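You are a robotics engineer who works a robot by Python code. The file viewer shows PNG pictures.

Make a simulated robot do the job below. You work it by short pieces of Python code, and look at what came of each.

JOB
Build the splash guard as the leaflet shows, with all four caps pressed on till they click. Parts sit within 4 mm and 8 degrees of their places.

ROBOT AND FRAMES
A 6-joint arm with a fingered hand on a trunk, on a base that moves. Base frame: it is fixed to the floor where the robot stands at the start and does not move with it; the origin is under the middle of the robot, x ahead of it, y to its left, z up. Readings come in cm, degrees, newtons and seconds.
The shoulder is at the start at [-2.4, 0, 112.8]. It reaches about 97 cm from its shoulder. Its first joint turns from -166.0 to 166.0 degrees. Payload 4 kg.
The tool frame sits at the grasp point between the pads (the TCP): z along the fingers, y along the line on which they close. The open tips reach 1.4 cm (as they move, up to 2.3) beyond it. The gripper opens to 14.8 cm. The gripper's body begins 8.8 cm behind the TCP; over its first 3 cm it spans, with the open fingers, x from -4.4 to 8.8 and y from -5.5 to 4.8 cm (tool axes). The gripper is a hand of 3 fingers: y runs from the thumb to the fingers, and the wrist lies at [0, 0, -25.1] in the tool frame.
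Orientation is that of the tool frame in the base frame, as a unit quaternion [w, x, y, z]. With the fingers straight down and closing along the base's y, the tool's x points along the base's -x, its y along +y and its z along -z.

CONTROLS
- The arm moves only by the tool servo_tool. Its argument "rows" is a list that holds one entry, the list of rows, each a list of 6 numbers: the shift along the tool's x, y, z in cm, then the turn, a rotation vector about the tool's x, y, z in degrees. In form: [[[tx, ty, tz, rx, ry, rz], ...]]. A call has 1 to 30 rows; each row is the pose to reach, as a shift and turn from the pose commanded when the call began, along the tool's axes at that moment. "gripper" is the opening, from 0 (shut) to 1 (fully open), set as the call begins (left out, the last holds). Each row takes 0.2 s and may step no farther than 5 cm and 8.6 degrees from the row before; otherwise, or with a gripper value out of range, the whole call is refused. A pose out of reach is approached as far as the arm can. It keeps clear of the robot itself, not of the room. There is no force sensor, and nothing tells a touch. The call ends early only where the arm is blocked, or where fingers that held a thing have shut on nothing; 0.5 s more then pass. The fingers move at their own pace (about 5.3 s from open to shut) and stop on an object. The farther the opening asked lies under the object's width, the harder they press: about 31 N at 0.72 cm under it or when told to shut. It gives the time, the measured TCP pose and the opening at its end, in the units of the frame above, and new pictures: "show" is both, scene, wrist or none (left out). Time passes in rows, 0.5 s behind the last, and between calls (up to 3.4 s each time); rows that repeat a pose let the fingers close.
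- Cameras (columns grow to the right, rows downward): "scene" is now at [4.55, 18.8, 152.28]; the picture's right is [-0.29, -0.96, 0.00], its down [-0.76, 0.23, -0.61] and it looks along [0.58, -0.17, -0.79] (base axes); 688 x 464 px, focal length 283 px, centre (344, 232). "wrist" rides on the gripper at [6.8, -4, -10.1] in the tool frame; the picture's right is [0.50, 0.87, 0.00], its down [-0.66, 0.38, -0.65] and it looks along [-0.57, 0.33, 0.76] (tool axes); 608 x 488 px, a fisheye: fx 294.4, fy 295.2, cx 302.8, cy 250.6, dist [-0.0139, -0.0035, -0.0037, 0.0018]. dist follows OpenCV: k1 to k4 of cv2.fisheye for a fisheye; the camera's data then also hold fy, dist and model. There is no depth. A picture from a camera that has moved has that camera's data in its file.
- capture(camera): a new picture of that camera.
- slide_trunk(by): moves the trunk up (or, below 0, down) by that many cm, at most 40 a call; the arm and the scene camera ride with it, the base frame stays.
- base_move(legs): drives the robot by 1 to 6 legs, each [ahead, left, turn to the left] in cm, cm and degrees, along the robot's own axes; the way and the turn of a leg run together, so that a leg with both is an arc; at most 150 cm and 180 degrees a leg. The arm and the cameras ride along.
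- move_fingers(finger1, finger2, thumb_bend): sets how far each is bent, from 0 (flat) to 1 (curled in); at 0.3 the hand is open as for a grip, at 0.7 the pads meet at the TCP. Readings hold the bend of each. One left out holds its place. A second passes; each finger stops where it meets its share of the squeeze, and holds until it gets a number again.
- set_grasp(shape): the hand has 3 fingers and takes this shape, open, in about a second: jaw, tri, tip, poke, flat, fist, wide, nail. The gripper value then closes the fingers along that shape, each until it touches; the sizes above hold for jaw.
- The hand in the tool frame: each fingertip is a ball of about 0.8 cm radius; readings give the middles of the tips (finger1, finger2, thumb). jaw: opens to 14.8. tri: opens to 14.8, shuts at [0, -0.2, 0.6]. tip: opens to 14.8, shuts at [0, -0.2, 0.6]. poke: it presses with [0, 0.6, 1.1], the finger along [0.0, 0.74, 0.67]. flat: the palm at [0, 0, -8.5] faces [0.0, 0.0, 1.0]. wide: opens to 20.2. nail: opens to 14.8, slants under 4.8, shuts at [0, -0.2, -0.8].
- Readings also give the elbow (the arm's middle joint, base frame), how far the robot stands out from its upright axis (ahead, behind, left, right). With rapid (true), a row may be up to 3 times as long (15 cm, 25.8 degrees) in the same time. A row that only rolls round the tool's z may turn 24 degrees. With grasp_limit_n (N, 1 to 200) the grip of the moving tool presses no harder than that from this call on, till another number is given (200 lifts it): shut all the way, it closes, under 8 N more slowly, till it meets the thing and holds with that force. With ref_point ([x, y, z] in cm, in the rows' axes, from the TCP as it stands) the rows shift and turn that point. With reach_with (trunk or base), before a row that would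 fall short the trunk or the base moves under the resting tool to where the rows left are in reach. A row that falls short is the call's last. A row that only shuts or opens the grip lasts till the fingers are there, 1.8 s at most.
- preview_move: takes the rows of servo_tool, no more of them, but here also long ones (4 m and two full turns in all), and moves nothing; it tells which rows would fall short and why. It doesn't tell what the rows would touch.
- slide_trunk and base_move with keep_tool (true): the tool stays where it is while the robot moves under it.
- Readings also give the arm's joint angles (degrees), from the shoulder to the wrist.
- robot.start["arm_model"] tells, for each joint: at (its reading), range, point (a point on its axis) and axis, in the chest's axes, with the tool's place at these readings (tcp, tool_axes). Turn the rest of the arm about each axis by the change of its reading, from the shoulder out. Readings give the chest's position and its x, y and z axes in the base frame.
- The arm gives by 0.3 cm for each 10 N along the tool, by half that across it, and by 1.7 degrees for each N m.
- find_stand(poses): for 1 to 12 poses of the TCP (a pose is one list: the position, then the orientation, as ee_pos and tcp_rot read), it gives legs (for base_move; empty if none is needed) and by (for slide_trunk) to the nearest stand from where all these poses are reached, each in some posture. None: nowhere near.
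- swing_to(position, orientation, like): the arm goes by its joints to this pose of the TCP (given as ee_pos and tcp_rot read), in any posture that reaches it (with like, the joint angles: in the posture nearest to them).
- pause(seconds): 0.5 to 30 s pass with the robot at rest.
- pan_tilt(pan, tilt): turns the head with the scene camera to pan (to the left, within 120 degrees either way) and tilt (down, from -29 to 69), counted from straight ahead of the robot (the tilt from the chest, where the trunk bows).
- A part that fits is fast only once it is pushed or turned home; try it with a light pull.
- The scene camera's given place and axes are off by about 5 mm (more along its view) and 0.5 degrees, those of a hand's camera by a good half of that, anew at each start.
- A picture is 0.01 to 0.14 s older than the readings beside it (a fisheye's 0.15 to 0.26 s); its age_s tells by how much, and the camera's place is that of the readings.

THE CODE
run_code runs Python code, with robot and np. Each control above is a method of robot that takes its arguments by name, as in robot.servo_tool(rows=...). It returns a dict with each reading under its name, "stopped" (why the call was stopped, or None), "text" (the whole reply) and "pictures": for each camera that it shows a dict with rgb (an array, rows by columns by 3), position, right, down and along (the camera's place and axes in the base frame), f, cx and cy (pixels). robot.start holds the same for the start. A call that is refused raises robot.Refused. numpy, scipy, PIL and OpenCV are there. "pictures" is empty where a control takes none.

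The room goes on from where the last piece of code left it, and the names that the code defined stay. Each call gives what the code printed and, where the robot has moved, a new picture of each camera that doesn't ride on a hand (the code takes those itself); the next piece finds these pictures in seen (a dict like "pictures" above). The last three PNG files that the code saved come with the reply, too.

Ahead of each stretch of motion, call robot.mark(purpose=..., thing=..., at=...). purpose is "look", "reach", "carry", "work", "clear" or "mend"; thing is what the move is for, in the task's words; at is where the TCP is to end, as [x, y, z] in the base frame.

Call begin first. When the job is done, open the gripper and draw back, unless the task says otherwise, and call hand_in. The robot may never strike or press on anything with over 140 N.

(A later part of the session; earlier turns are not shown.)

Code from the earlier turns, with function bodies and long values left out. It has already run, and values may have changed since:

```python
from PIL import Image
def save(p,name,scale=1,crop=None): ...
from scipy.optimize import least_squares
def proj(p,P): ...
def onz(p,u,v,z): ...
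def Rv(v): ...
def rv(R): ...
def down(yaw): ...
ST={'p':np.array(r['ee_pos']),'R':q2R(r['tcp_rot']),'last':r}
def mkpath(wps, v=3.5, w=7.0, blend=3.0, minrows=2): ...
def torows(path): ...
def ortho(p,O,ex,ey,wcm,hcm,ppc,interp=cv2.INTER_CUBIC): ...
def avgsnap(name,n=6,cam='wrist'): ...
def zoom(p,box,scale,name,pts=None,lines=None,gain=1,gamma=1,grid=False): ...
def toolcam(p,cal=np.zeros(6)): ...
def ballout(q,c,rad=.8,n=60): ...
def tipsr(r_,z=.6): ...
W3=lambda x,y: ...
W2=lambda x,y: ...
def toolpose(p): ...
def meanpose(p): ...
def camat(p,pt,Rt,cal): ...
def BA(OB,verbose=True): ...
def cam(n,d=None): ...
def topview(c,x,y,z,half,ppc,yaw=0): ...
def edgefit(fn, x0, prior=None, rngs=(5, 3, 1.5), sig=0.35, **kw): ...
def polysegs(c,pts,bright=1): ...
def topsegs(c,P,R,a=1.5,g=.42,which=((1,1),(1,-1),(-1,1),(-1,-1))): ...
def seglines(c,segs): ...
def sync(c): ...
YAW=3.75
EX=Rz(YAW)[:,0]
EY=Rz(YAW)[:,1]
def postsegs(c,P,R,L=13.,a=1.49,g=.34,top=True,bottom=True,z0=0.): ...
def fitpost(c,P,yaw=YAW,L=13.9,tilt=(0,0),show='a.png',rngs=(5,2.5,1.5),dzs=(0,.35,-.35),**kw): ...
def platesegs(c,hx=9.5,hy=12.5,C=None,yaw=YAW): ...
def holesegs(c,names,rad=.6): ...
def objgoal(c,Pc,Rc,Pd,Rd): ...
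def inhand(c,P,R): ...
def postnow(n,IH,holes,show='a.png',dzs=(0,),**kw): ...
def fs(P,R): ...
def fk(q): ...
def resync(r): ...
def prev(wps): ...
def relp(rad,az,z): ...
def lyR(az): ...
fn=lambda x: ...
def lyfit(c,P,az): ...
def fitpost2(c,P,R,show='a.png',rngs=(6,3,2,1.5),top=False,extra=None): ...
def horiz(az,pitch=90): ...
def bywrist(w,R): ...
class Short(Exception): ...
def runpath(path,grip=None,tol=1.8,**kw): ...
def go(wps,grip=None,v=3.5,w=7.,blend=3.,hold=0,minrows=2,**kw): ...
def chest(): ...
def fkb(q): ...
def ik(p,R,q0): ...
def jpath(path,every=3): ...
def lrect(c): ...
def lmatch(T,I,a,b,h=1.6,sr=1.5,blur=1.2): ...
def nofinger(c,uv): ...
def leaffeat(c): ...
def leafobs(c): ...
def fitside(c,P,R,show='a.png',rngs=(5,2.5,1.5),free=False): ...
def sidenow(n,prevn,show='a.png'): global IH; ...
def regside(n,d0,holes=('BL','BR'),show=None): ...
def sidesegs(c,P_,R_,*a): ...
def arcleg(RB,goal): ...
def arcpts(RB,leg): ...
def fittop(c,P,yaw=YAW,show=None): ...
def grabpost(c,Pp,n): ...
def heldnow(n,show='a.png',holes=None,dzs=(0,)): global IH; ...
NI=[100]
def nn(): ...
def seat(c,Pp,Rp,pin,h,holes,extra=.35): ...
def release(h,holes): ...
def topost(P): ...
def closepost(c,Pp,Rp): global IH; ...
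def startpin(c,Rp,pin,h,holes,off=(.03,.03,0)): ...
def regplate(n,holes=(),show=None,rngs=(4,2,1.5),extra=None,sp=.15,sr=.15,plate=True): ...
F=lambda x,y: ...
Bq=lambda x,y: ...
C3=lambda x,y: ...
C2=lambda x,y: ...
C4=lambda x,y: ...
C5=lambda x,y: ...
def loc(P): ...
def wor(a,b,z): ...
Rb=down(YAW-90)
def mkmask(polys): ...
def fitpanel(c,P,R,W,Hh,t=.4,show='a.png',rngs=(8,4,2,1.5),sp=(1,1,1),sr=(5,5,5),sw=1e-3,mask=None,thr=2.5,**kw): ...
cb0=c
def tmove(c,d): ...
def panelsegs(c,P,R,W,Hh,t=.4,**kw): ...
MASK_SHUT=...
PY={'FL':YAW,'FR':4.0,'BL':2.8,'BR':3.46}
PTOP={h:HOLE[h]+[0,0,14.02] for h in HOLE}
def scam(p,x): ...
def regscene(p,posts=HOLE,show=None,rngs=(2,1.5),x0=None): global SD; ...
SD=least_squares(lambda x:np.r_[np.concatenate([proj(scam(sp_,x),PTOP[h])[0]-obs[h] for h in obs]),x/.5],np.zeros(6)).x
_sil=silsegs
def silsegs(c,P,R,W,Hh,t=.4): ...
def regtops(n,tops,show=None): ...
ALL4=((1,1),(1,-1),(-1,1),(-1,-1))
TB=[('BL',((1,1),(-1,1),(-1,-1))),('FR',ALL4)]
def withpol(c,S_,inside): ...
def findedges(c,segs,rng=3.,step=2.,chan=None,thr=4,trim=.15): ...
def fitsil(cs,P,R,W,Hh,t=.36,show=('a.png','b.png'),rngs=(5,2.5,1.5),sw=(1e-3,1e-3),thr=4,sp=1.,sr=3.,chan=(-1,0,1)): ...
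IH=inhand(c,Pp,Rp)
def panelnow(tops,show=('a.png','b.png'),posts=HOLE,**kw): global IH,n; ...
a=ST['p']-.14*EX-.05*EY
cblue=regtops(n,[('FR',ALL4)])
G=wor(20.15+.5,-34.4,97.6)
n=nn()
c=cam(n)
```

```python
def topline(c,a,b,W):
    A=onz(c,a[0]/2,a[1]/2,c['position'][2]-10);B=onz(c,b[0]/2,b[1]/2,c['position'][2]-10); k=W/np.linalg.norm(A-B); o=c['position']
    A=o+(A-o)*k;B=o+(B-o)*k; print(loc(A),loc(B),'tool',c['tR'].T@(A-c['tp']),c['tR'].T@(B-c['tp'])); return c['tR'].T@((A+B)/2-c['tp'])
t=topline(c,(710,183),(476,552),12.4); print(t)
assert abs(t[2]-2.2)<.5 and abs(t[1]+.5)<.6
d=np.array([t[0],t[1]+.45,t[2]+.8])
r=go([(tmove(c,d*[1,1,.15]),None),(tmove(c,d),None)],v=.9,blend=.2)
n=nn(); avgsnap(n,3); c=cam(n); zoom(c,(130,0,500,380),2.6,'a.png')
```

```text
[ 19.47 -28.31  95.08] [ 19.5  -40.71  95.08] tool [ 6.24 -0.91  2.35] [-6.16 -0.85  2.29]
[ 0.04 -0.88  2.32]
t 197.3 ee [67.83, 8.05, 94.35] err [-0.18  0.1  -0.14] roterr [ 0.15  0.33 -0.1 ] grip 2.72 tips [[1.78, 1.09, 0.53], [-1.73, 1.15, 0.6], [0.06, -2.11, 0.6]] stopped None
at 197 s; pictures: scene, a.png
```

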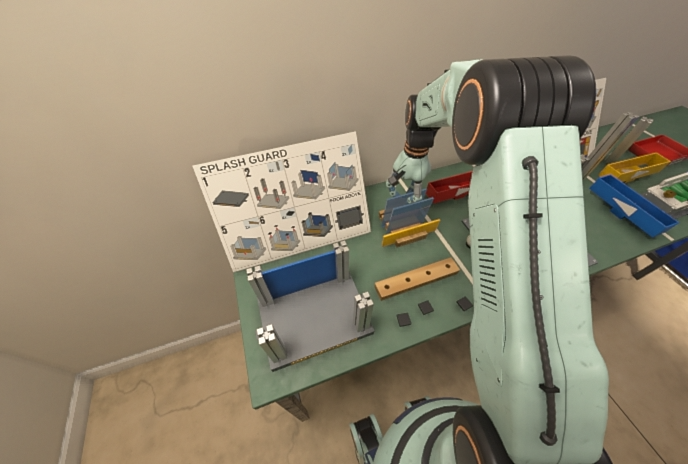

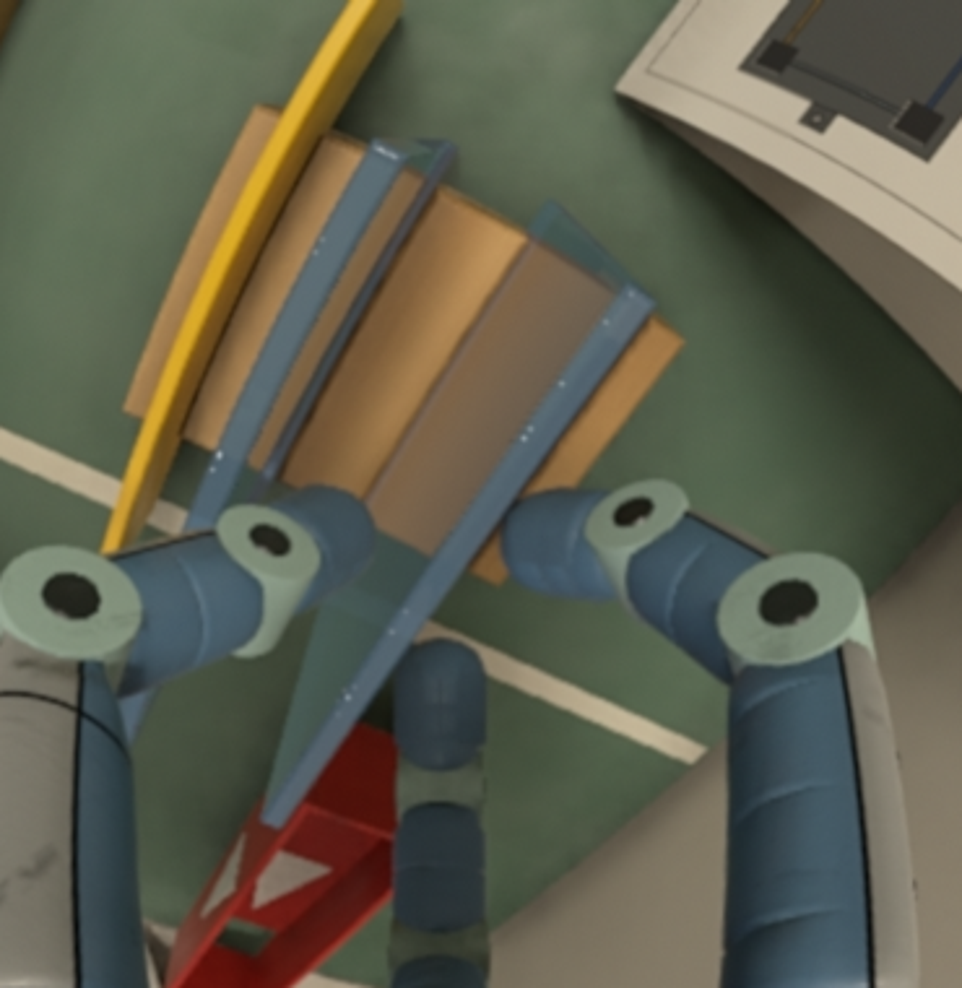

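```python
t=topline(c,(260+641/1.3,293/1.3),(260+271/1.3,824/1.3),12.4); print(t); assert abs(t[1]+.4)<.35
r=go([(tmove(c,[0,t[1]+.38,0]),None)],grip=0.,hold=6,grasp_limit_n=12)
assert .4<r['grip_width']<.9
robot.mark(purpose='carry',thing='clear panel into the slots of the left posts',at=wor(0,10.4,96.2).tolist())
Rs=down(YAW); p0=ST['p'].copy(); G=wor(0,10.4,112.0)
r=go([(p0+[0,0,3],None)],v=1.2)
path=mkpath([(np.r_[p0[:2],111.5],None),(np.r_[p0[:2]+[-7,5],114.5],None),(np.r_[G[:2],114.5],Rs),(G,None)],2.8,6,3)
t=robot.preview_move(rows=[torows(path[1::2])])['text']; assert t.startswith('every'),t
r=runpath(path)
n=nn(); avgsnap(n,5); c=regplate(n); save(c,'a.png',2); sq=regscene(avgsnap('s'+n,5,'scene'),show='b.png')
```

```text
[ 19.46 -28.04  95.1 ] [ 19.46 -40.44  95.1 ] tool [ 6.2  -0.61 -0.69] [-6.2  -0.58 -0.72]
[ 0.   -0.59 -0.7 ]
t 199.0 ee [67.76, 7.89, 94.4] err [-0.04 -0.05 -0.09] roterr [ 0.15  0.33 -0.1 ] grip 0.41 tips [[0.58, 0.36, 0.55], [-0.52, 0.36, 0.61], [0.07, -1.25, 0.49]] stopped None
t 200.1 ee [67.64, 7.84, 97.34] err [-0.16 -0.1  -0.15] roterr [ 0.15  0.33 -0.1 ] grip 0.4 tips [[0.58, 0.36, 0.55], [-0.52, 0.36, 0.61], [0.07, -1.25, 0.49]] stopped None
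t 205.7 ee [45.01, 51.26, 112.02] err [ 0.08 -0.02  0.02] roterr [ 0.   0.  -0.2] grip 0.39 tips [[0.58, 0.36, 0.55], [-0.52, 0.36, 0.61], [0.07, -1.25, 0.49]] stopped None
reg [ 0.03  0.07  0.2  -0.11  0.16  0.09] leaf 22 rms 0.24 tcp [ 45.13  51.32 112.16]
scene [-0.1  -0.98 -0.43  0.14 -0.71  0.3 ] rms 0.21
at 206 s; pictures: scene, a.png, b.png
```

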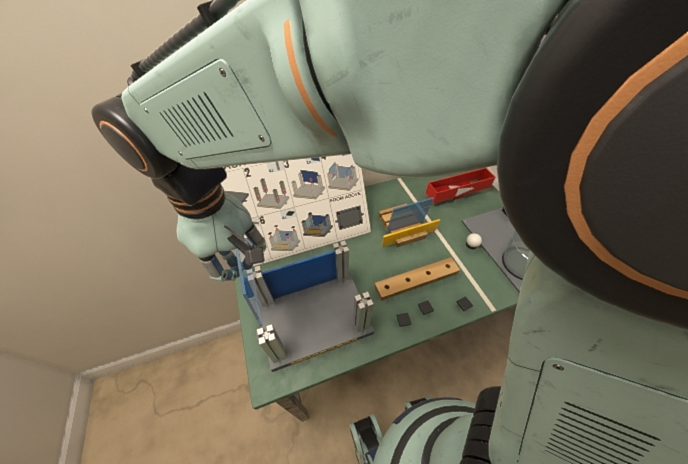

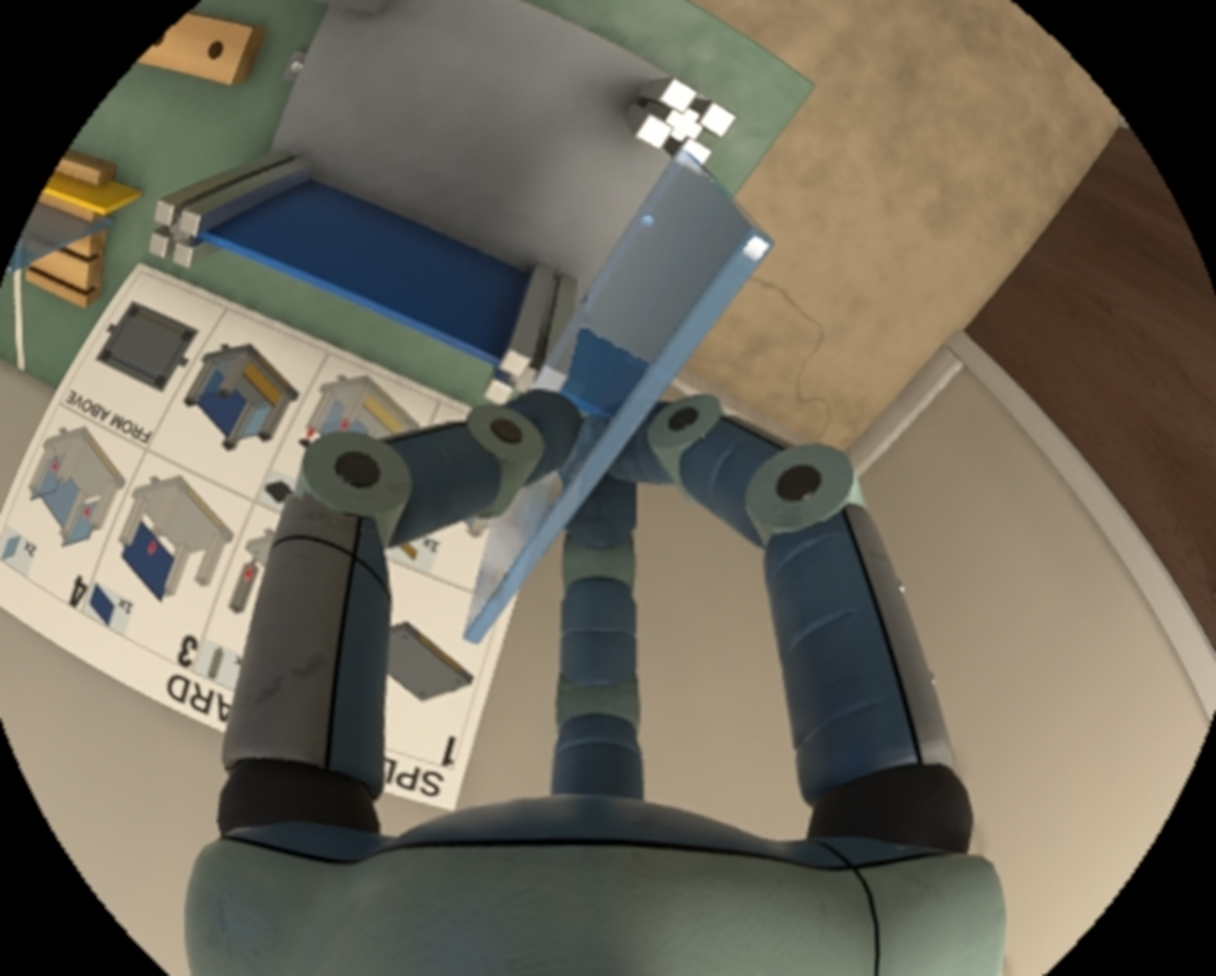

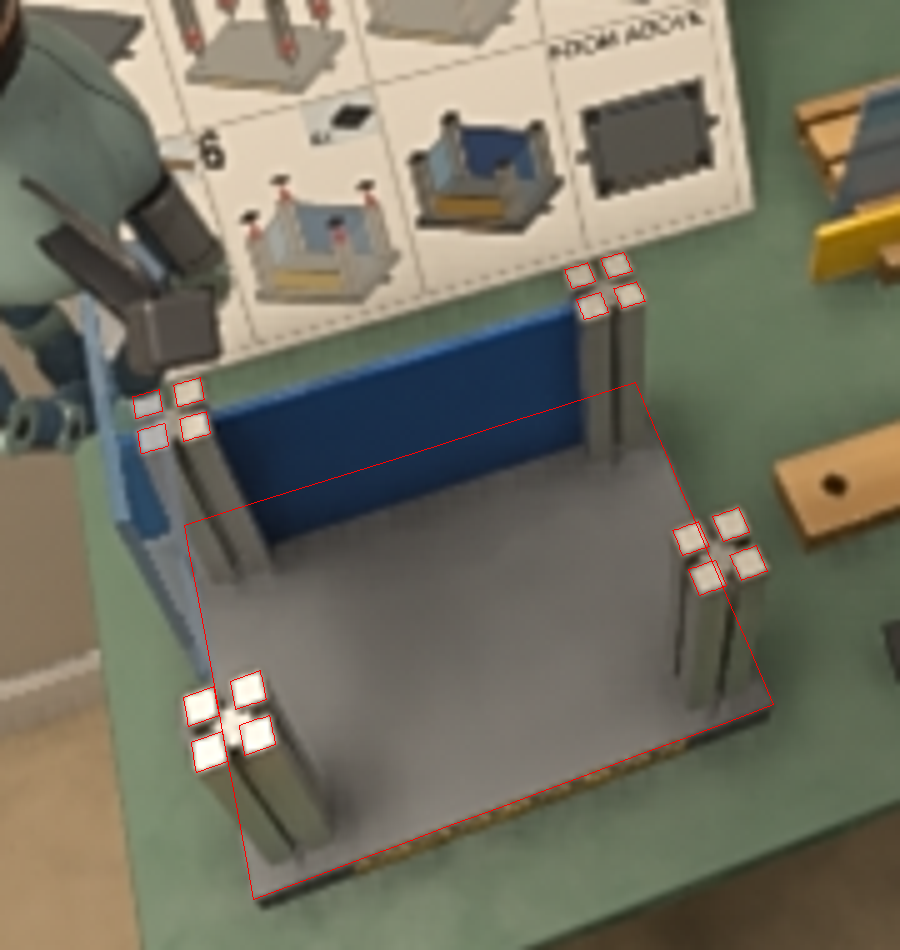

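```python
for h in('FL','BL','BR'):
    x=fittop(c,PTOP[h]); print(h,loc(x[:3]))
    if h=='FL': PY[h]=x[3]
TL=[('FL',((-1,1),(-1,-1),(1,-1))),('BL',((-1,-1),(1,-1))),('BR',ALL4)]
c=regtops(n,TL); c['mask']=MASK_SHUT
PW,PH=12.4,13.15
def cornerinit(c,pts):
    # pts: near top, far top, near bottom (2x px)
    def f(x):
        R=c['tR']@Rv(x[3:]);P=c['tp']+c['tR']@x[:3]
        return np.r_[(proj(c,[P+R@[PW/2,0,0],P+R@[-PW/2,0,0],P+R@[PW/2,-.15,PH]])-np.array(pts)/2).ravel(),x[3:]/3,(x[:3]-[0,-.4,-.9])/.5]
    x=least_squares(f,[0,-.4,-.9,0,0,0]).x; print(x); return c['tp']+c['tR']@x[:3],c['tR']@Rv(x[3:])
P1,R1=cornerinit(c,[(764,234),(471,641),(685,148)])
Pp,Rp=fitsil([c],P1,R1,PW,PH,thr=2.5,rngs=(3,2,1.5))
zoom(sq,(225,235,295,350),8,'b.png',lines=seglines(sq,_sil(sq,Pp,Rp,PW,PH)))
```

```text
top [37.97 50.55 97.94  3.86] rms 0.27
FL [-7.   10.13 97.94]
top [51.98 51.45 98.01  4.06] rms 0.26
BL [ 7.04 10.11 98.01]
top [53.27 31.43 98.02  3.2 ] rms 0.27
BR [ 7.02 -9.95 98.02]
reg [-0.03 -0.07  0.17  0.04  0.05  0.24] leaf 22 rms 0.28 tcp [ 45.07  51.19 112.13]
[ 0.02 -0.48 -0.99 -1.99  0.61 -0.09]
sil [-0.01 -0.05 -0.31  0.32  0.07  0.07  0.   -0.  ] rms 0.20 [array([45, 77, 19, 13])] 
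   in tool [ 0.   -0.55 -1.3 ] [-1.67  0.69 -0.03]
   corners [ -6.25  10.15 100.36] [  6.15  10.16 100.2 ] top [  0.13   9.75 113.42]
at 206 s; pictures: a.png, b.png
```

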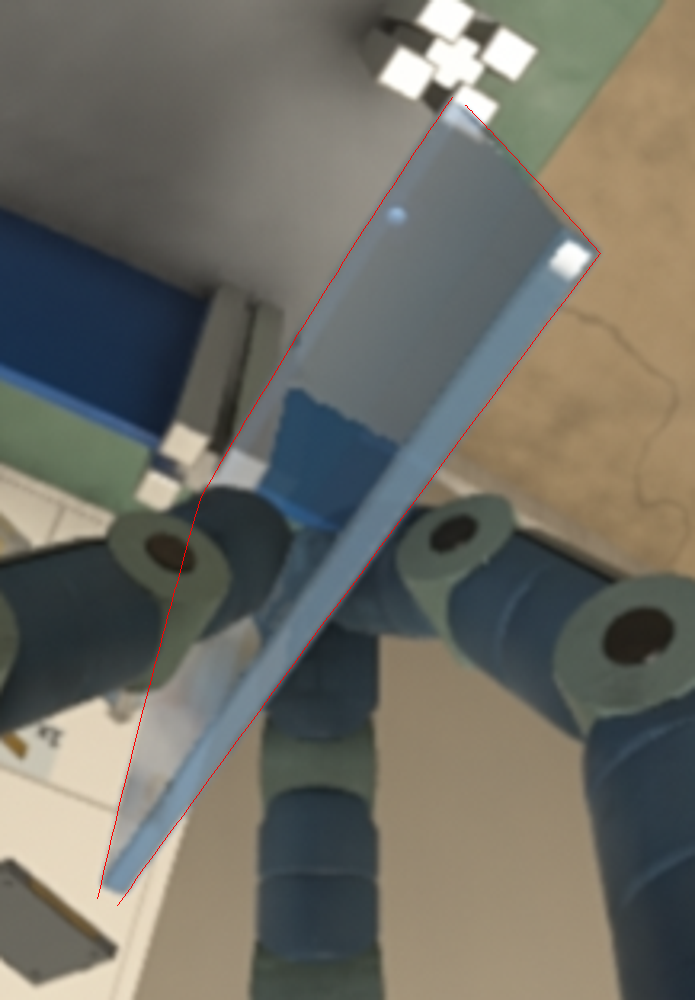

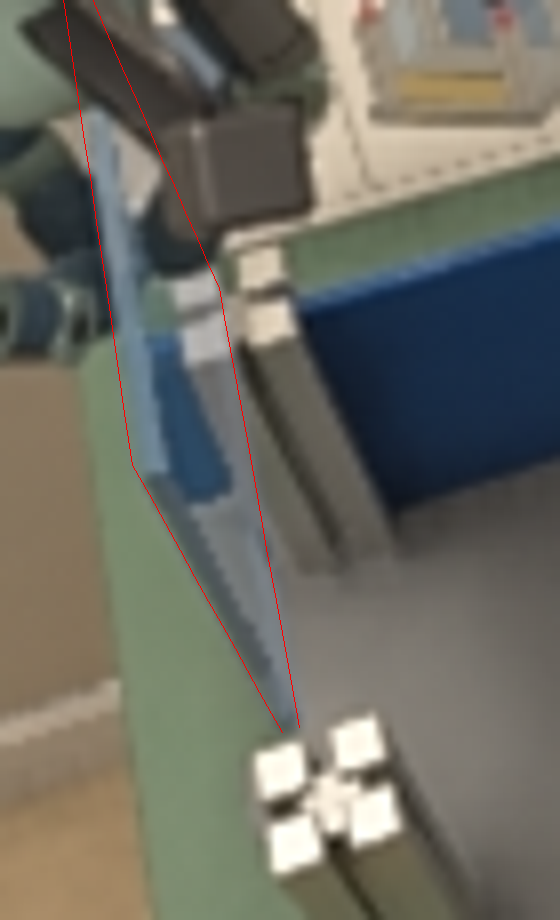

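```python
PH=13.3; IH=inhand(c,Pp,Rp)
def clearnow(tops,show=('a.png',),**kw):
    global IH,n,sq
    n=nn(); avgsnap(n,4); c=regtops(n,tops); c['mask']=MASK_SHUT
    P,R=fitsil([c],c['tp']+c['tR']@IH[0],c['tR']@IH[1],PW,PH,show=show,thr=2.5,rngs=(4,2,1.5),**kw); IH=inhand(c,P,R)
    sq=scam(avgsnap('s'+n,4,'scene'),SD); L=seglines(sq,silsegs(sq,P,R,PW,PH)); uv=np.vstack(L); lo=(uv.min(0)-25).astype(int);hi=(uv.max(0)+25).astype(int)
    if show: zoom(sq,(*lo,*hi),7,'b.png',lines=L)
    return c,P,R,P+R[:,2]*PH
r=go([objgoal(c,Pp+Rp[:,2]*PH,Rp,wor(0,10.0,98.55),Rs)],v=.6,w=1)
c,Pp,Rp,bot=clearnow(TL)
for h in('FL','BL'):
    x=fittop(c,PTOP[h]); print(h,loc(x[:3]))
```

```text
t 206.8 ee [44.81, 51.52, 110.2] err [-0.    0.04 -0.21] roterr [ 0.15  0.14 -0.15] grip 0.39 tips [[0.58, 0.36, 0.55], [-0.52, 0.36, 0.61], [0.07, -1.25, 0.49]] stopped None
reg [ 0.06 -0.1   0.33  0.29  0.2   0.23] leaf 23 rms 0.29 tcp [ 44.89  51.38 110.53]
sil [ 0.   -0.   -0.02  0.08 -0.14 -0.    0.   -0.  ] rms 0.22 [array([44, 77, 19, 13])] 
   in tool [ 0.01 -0.55 -1.32] [-1.59  0.55 -0.03]
   corners [-6.27 10.06 98.57] [ 6.13 10.06 98.55] top [ -0.05   9.99 111.86]
top [37.94 50.43 97.92  4.06] rms 0.34
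FL [-7.03 10.01 97.92]
top [51.86 51.4  98.    7.58] rms 0.19
BL [ 6.92 10.07 98.  ]
at 207 s; pictures: scene, a.png, b.png
```

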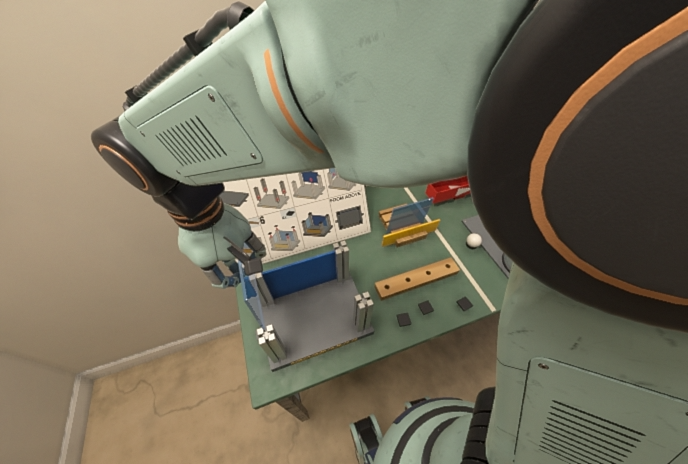

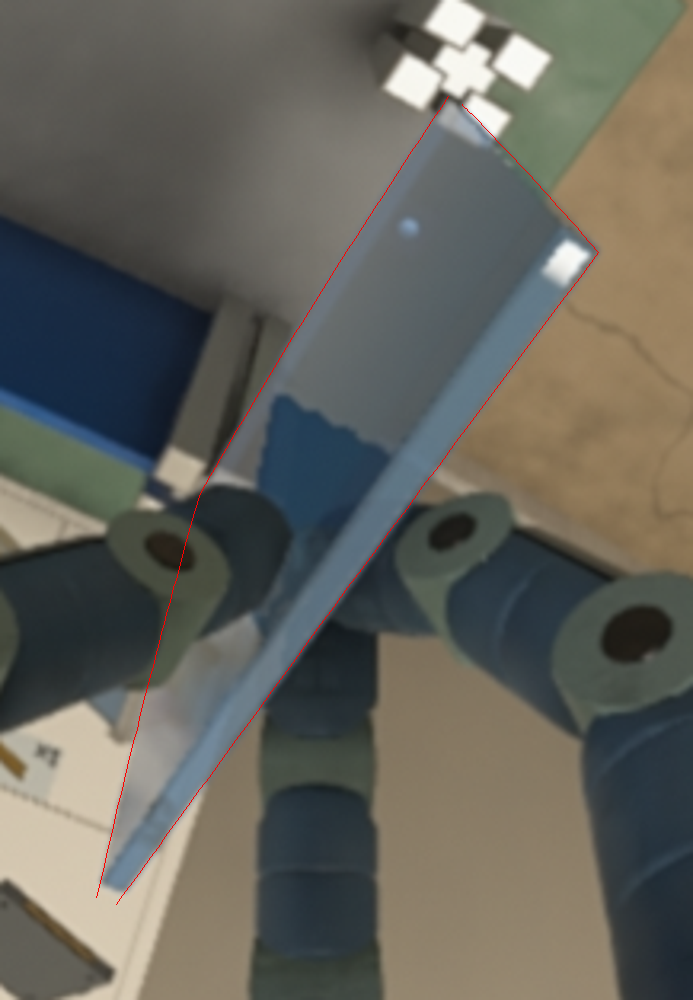

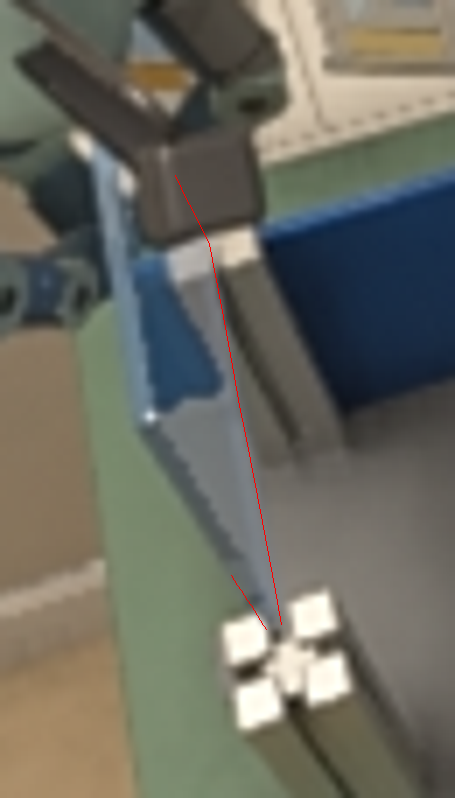

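```python
a=ST['p']+.06*EX-.04*EY
r=go([(a-[0,0,.1],None),(a-[0,0,1.15],None)],v=.35,blend=.05)
c,Pp,Rp,bot=clearnow(TL)
```

```text
t 208.0 ee [44.87, 51.42, 109.26] err [-0.   -0.03 -0.  ] roterr [ 0.15  0.14 -0.15] grip 0.39 tips [[0.58, 0.36, 0.55], [-0.52, 0.36, 0.61], [0.07, -1.25, 0.49]] stopped None
reg [ 0.08 -0.01 -0.02  0.07  0.08  0.09] leaf 23 rms 0.29 tcp [ 45.    51.39 109.31]
sil [ 0.03  0.   -0.    0.03 -0.69 -0.11  0.   -0.  ] rms 0.22 [array([44, 78, 18, 13])] 
   in tool [ 0.03 -0.55 -1.32] [-1.56 -0.14 -0.13]
   corners [-6.01 10.   97.27] [ 6.39 10.01 97.42] top [  0.03  10.   110.64]
at 208 s; pictures: scene, a.png, b.png
```

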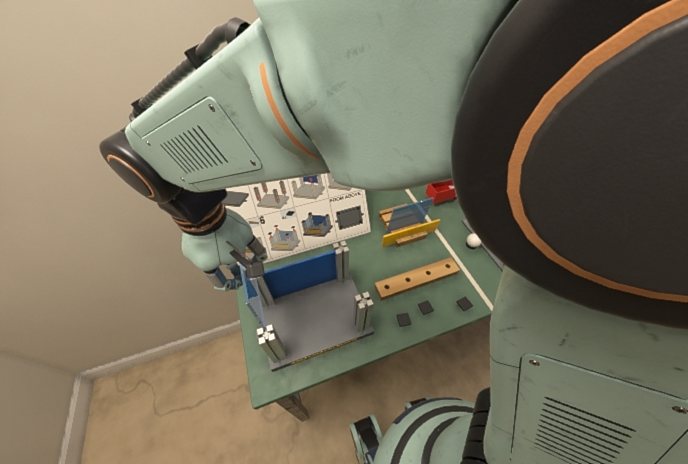

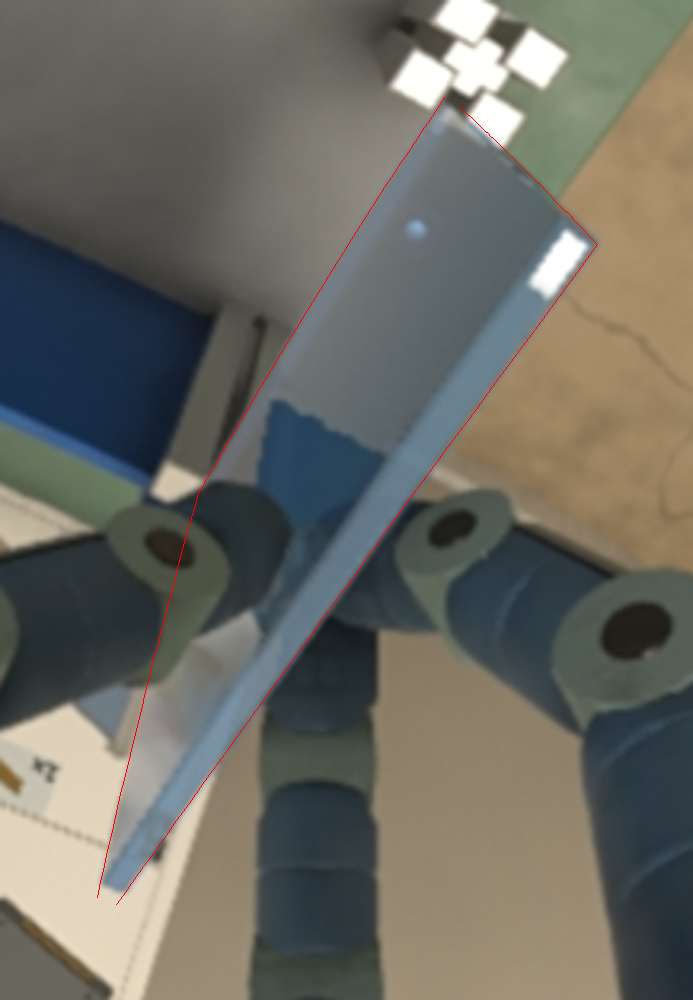

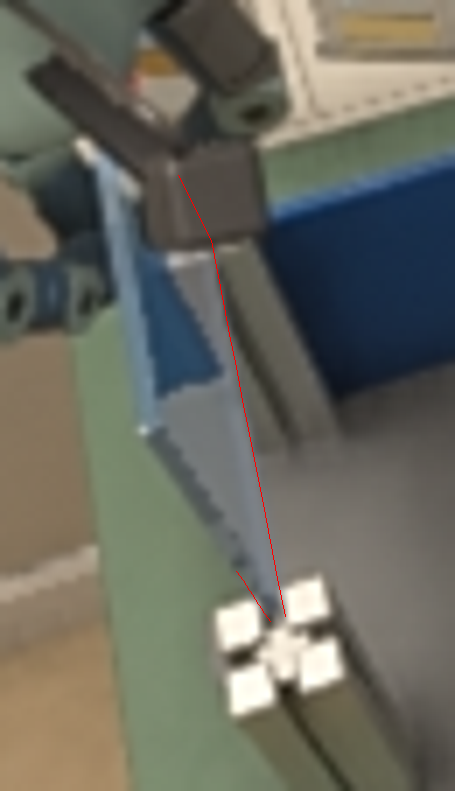

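```python
cprev=cam('w%d'%(NI[0]-1))
ims=[topview(k,*wor(-6.2,10,z),2.5,100,YAW) for k,z in((cprev,98.55),(c,97.35))]
d=[np.array(zoom(k,(220,290,270,340),10,None)) for k in(cprev,c)]
Image.fromarray(np.vstack([np.hstack(ims),np.hstack(d)])).save('a.png')
```

```text
at 208 s; pictures: a.png
```

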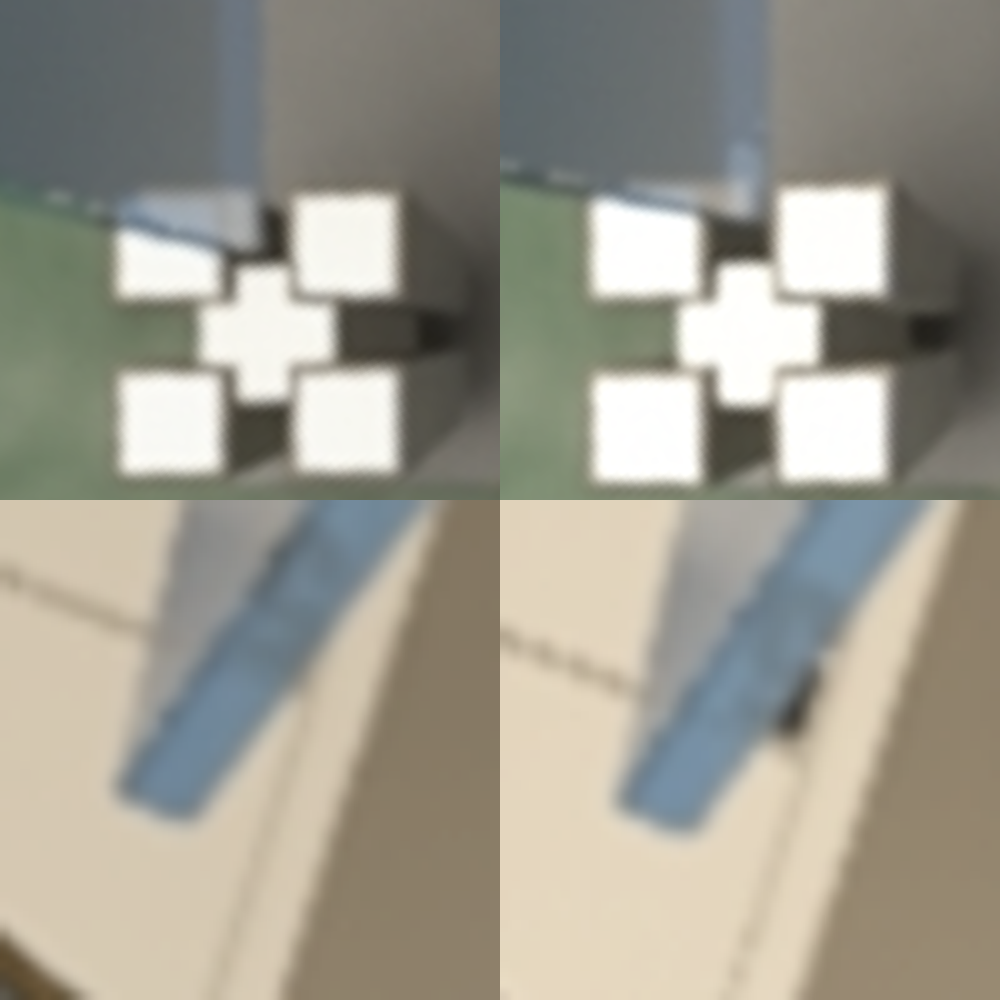

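```python
r=go([(ST['p']+[0,0,.25]-.17*EX,None)],v=.3)
c,Pp,Rp,bot=clearnow(TL,show=None)
Image.fromarray(np.hstack([topview(c,*wor(-6.2,10,bot[2]),2.5,100,YAW),np.array(zoom(c,(220,290,270,340),10,None))])).save('a.png')
```

```text
t 208.8 ee [44.68, 51.39, 109.43] err [-0.02 -0.05 -0.08] roterr [ 0.15  0.14 -0.15] grip 0.39 tips [[0.58, 0.36, 0.55], [-0.52, 0.36, 0.61], [0.07, -1.25, 0.49]] stopped None
reg [ 0.15 -0.07 -0.07  0.13  0.05  0.15] leaf 23 rms 0.30 tcp [ 44.9   51.33 109.39]
sil [-0.01 -0.    0.   -0.08  0.44  0.08  0.   -0.  ] rms 0.23 [array([44, 78, 19, 13])] 
   in tool [ 0.02 -0.55 -1.32] [-1.63  0.3  -0.06]
   corners [-6.21  9.96 97.39] [ 6.19  9.95 97.44] top [ -0.07   9.93 110.72]
at 209 s; pictures: scene, a.png
```

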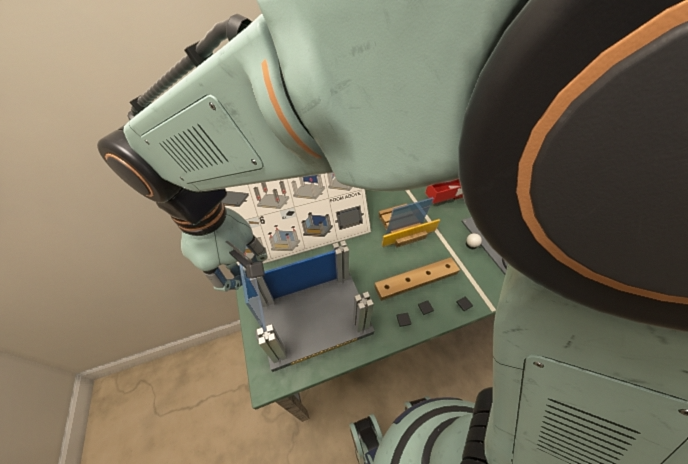

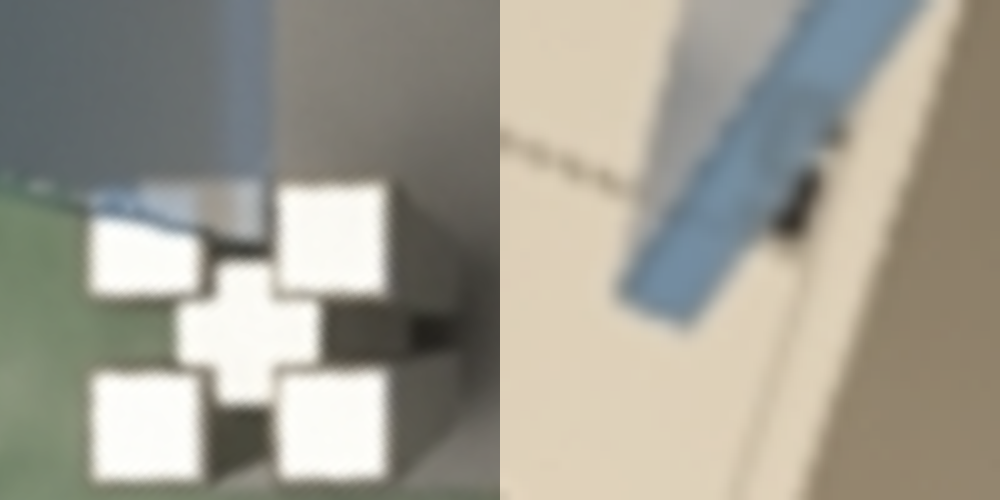

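```python
a=ST['p']-.1*EX+.03*EY
r=go([(a,None),(a-[0,0,1.0],None)],v=.3,blend=.03)
c,Pp,Rp,bot=clearnow(TL)
```

```text
t 210.1 ee [44.61, 51.49, 108.42] err [ 0.01  0.03 -0.09] roterr [ 0.15  0.14 -0.15] grip 0.39 tips [[0.58, 0.36, 0.55], [-0.52, 0.36, 0.61], [0.07, -1.25, 0.49]] stopped None
reg [ 0.19 -0.13  0.1   0.08  0.07  0.09] leaf 23 rms 0.29 tcp [ 44.75  51.43 108.58]
sil [ 0.    0.01  0.02  0.25 -0.02 -0.07  0.   -0.  ] rms 0.23 [array([44, 78, 16, 13])] 
   in tool [ 0.02 -0.54 -1.3 ] [-1.39  0.28 -0.13]
   corners [-6.35 10.02 96.56] [ 6.05 10.03 96.61] top [ -0.21  10.06 109.88]
at 210 s; pictures: scene, a.png, b.png
```

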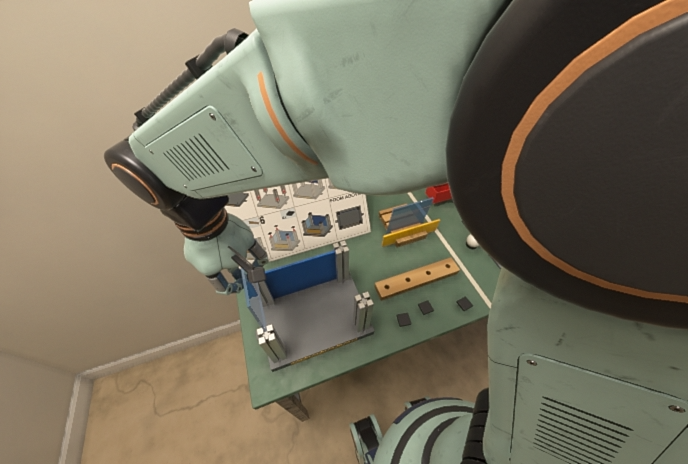

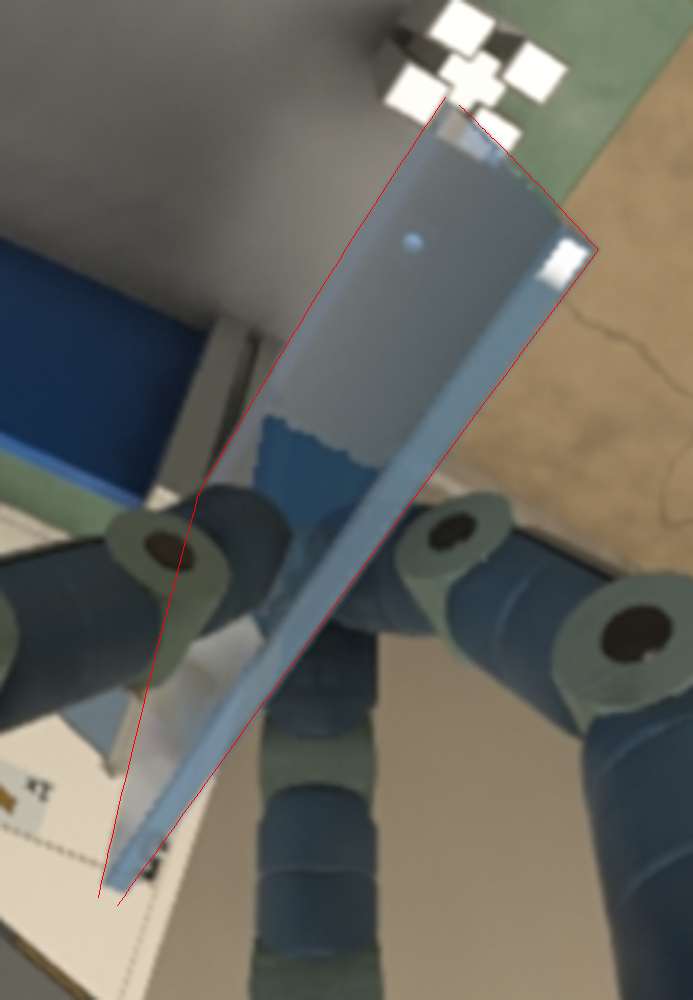

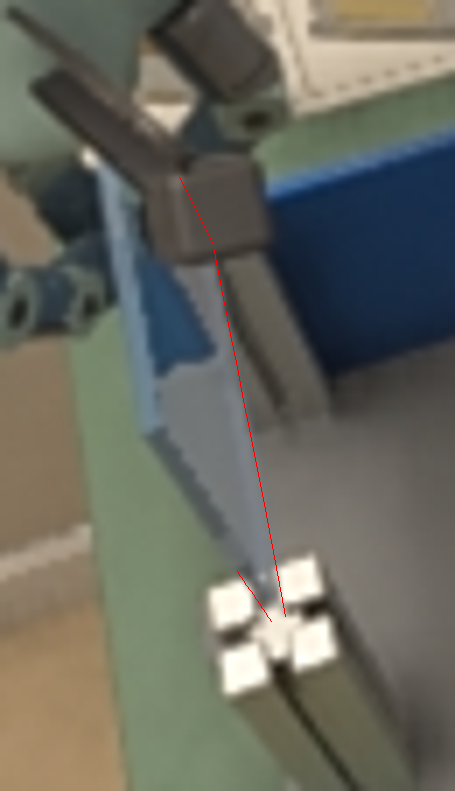

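```python
a=ST['p']+.12*EX-.03*EY
r=go([(a-[0,0,2.5],None),(a-[0,0,12.7],None)],v=1.1,blend=.5)
assert r['ee_pos'][2]-ST['p'][2]<.55
robot.mark(purpose='clear',thing='left clear panel',at=(ST['p']+[0,0,6]).tolist())
r=runpath([(ST['p'],ST['R'])],grip=.18)
n=nn(); avgsnap(n,3); cleft=regtops(n,[('BR',ALL4)]); save(cleft,'b.png',2)
```

```text
t 212.9 ee [44.84, 51.26, 95.93] err [ 0.12 -0.18  0.12] roterr [ 0.26  0.15 -0.15] grip 0.38 tips [[0.58, 0.36, 0.55], [-0.52, 0.36, 0.61], [0.07, -1.25, 0.49]] stopped None
t 214.1 ee [44.91, 51.45, 95.67] err [ 0.19  0.01 -0.14] roterr [ 0.26  0.26 -0.15] grip 2.83 tips [[1.77, 1.07, 0.59], [-1.87, 1.1, 0.58], [-0.01, -2.21, 0.61]] stopped None
reg [ 0.07 -0.01 -0.13  0.05  0.05  0.07] leaf 17 rms 0.36 tcp [44.95 51.35 95.7 ]
at 214 s; pictures: scene, b.png
```

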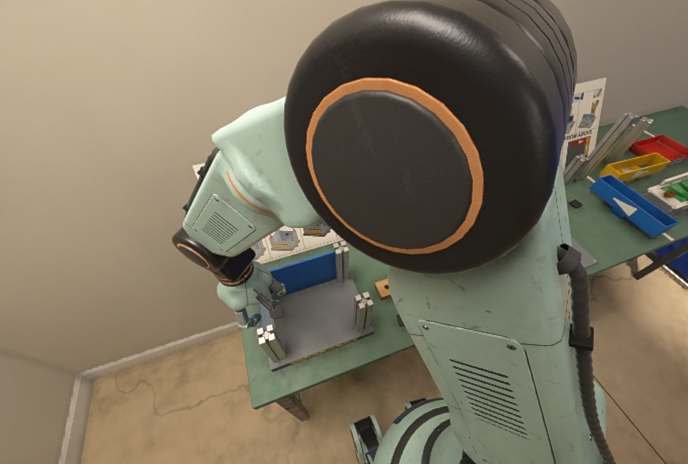

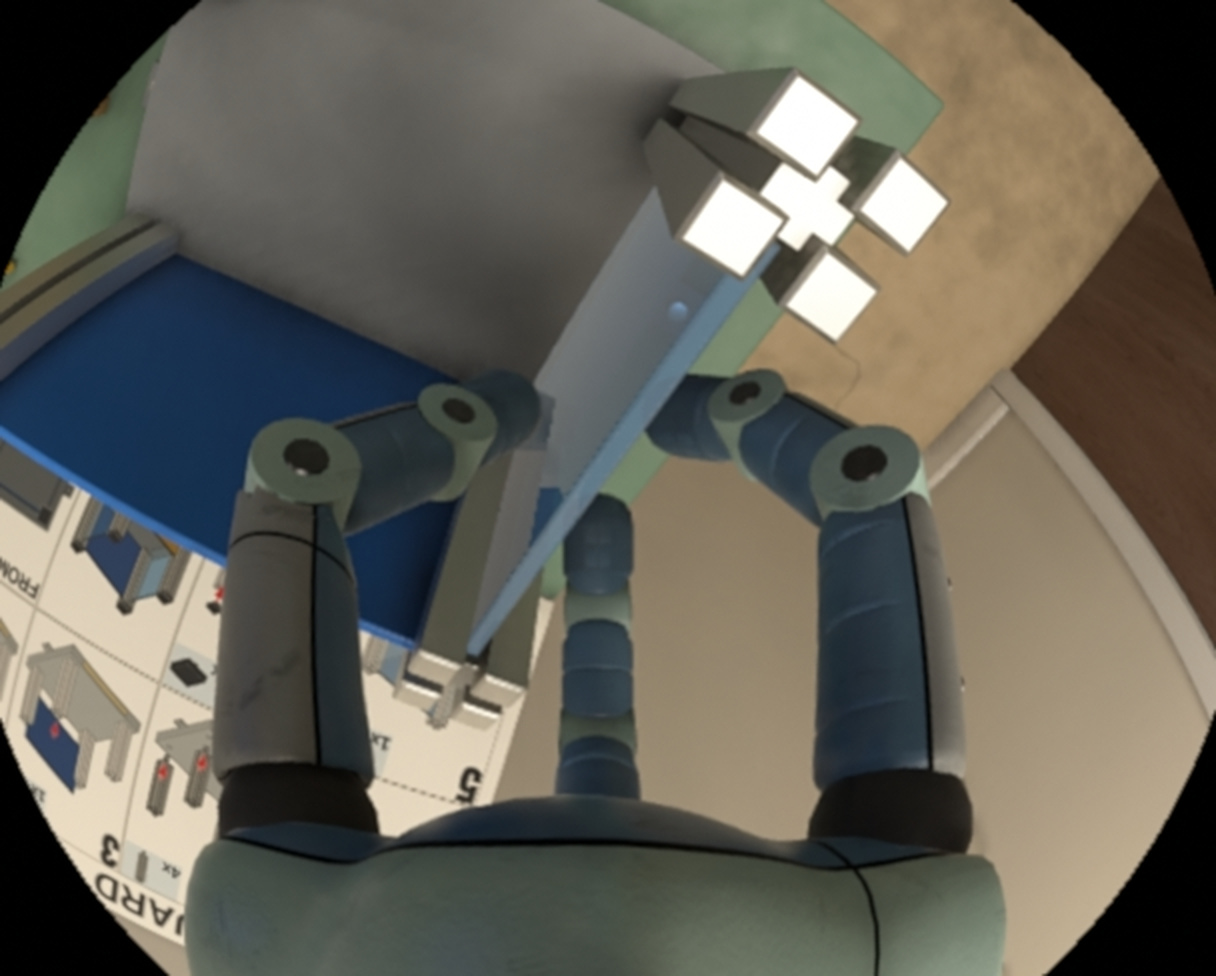

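```python
G=wor(16.6+.5,-34.35,97.6)
robot.mark(purpose='reach',thing='second clear side panel',at=[G[0],G[1],94.3])
r=go([(np.r_[ST['p'][:2],103],None),(np.r_[G[:2],103]+5*EY-2*EX,Rb),(G+[0,0,2],None),(G,None)],v=3.2,blend=3)
n=nn(); avgsnap(n,3); c=cam(n); zoom(c,(130,0,500,380),2.6,'a.png')
```

```text
t 218.6 ee [64.87, 7.66, 97.5] err [-0.05 -0.08 -0.1 ] roterr [-0.09  0.24 -0.02] grip 2.8 tips [[1.77, 1.07, 0.59], [-1.87, 1.1, 0.58], [-0.01, -2.21, 0.61]] stopped None
at 219 s; pictures: scene, a.png
```

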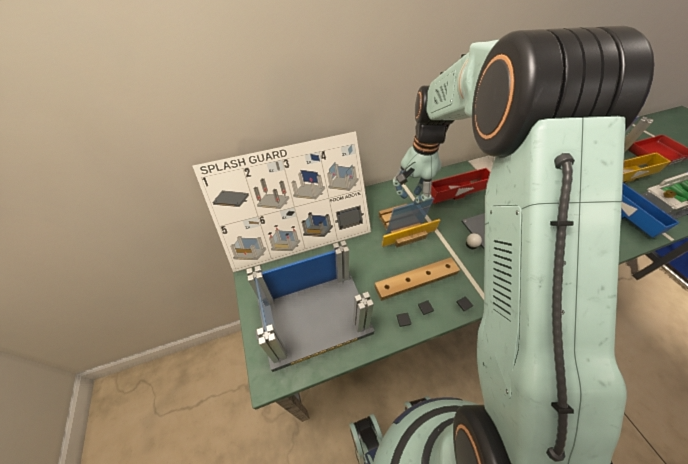

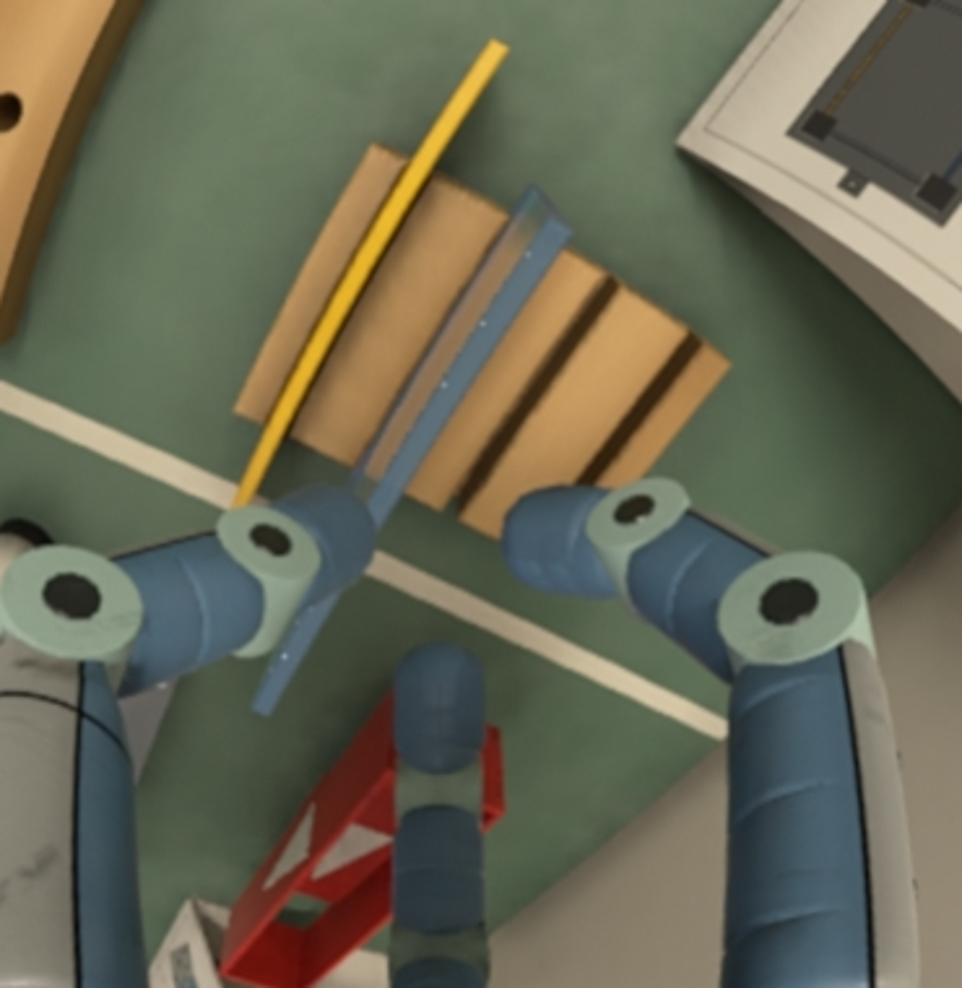

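```python
Z=lambda x,y:(260+x/1.3,y/1.3)
cy0=c
t=topline(c,Z(563,225),Z(260,714),12.4); print(t, 'yellow',loc(onz(c,130+501/2.6,43/2.6,87.15)),'bottom',loc(onz(c,130+533/2.6,186/2.6,82.15)))
assert abs(t[2]-2.4)<.5 and abs(t[1]+.5)<1.2
d=np.array([t[0],t[1]+.5,t[2]+.9])
r=go([(tmove(c,d*[1,1,.15]),None),(tmove(c,d),None)],v=.9,blend=.2)
n=nn(); avgsnap(n,3); c=cam(n); zoom(c,(130,0,500,380),2.6,'a.png')
```

```text
[ 15.64 -28.22  95.35] [ 15.63 -40.62  95.35] tool [ 6.24 -1.36  2.16] [-6.16 -1.37  2.15]
[ 0.04 -1.36  2.16] yellow [ 13.24 -25.21  87.15] bottom [ 16.64 -28.32  82.15]
t 220.2 ee [63.93, 7.63, 94.37] err [-0.11 -0.1  -0.18] roterr [-0.17  0.16 -0.02] grip 2.8 tips [[1.77, 1.07, 0.59], [-1.87, 1.1, 0.58], [-0.01, -2.21, 0.61]] stopped None
at 220 s; pictures: scene, a.png
```

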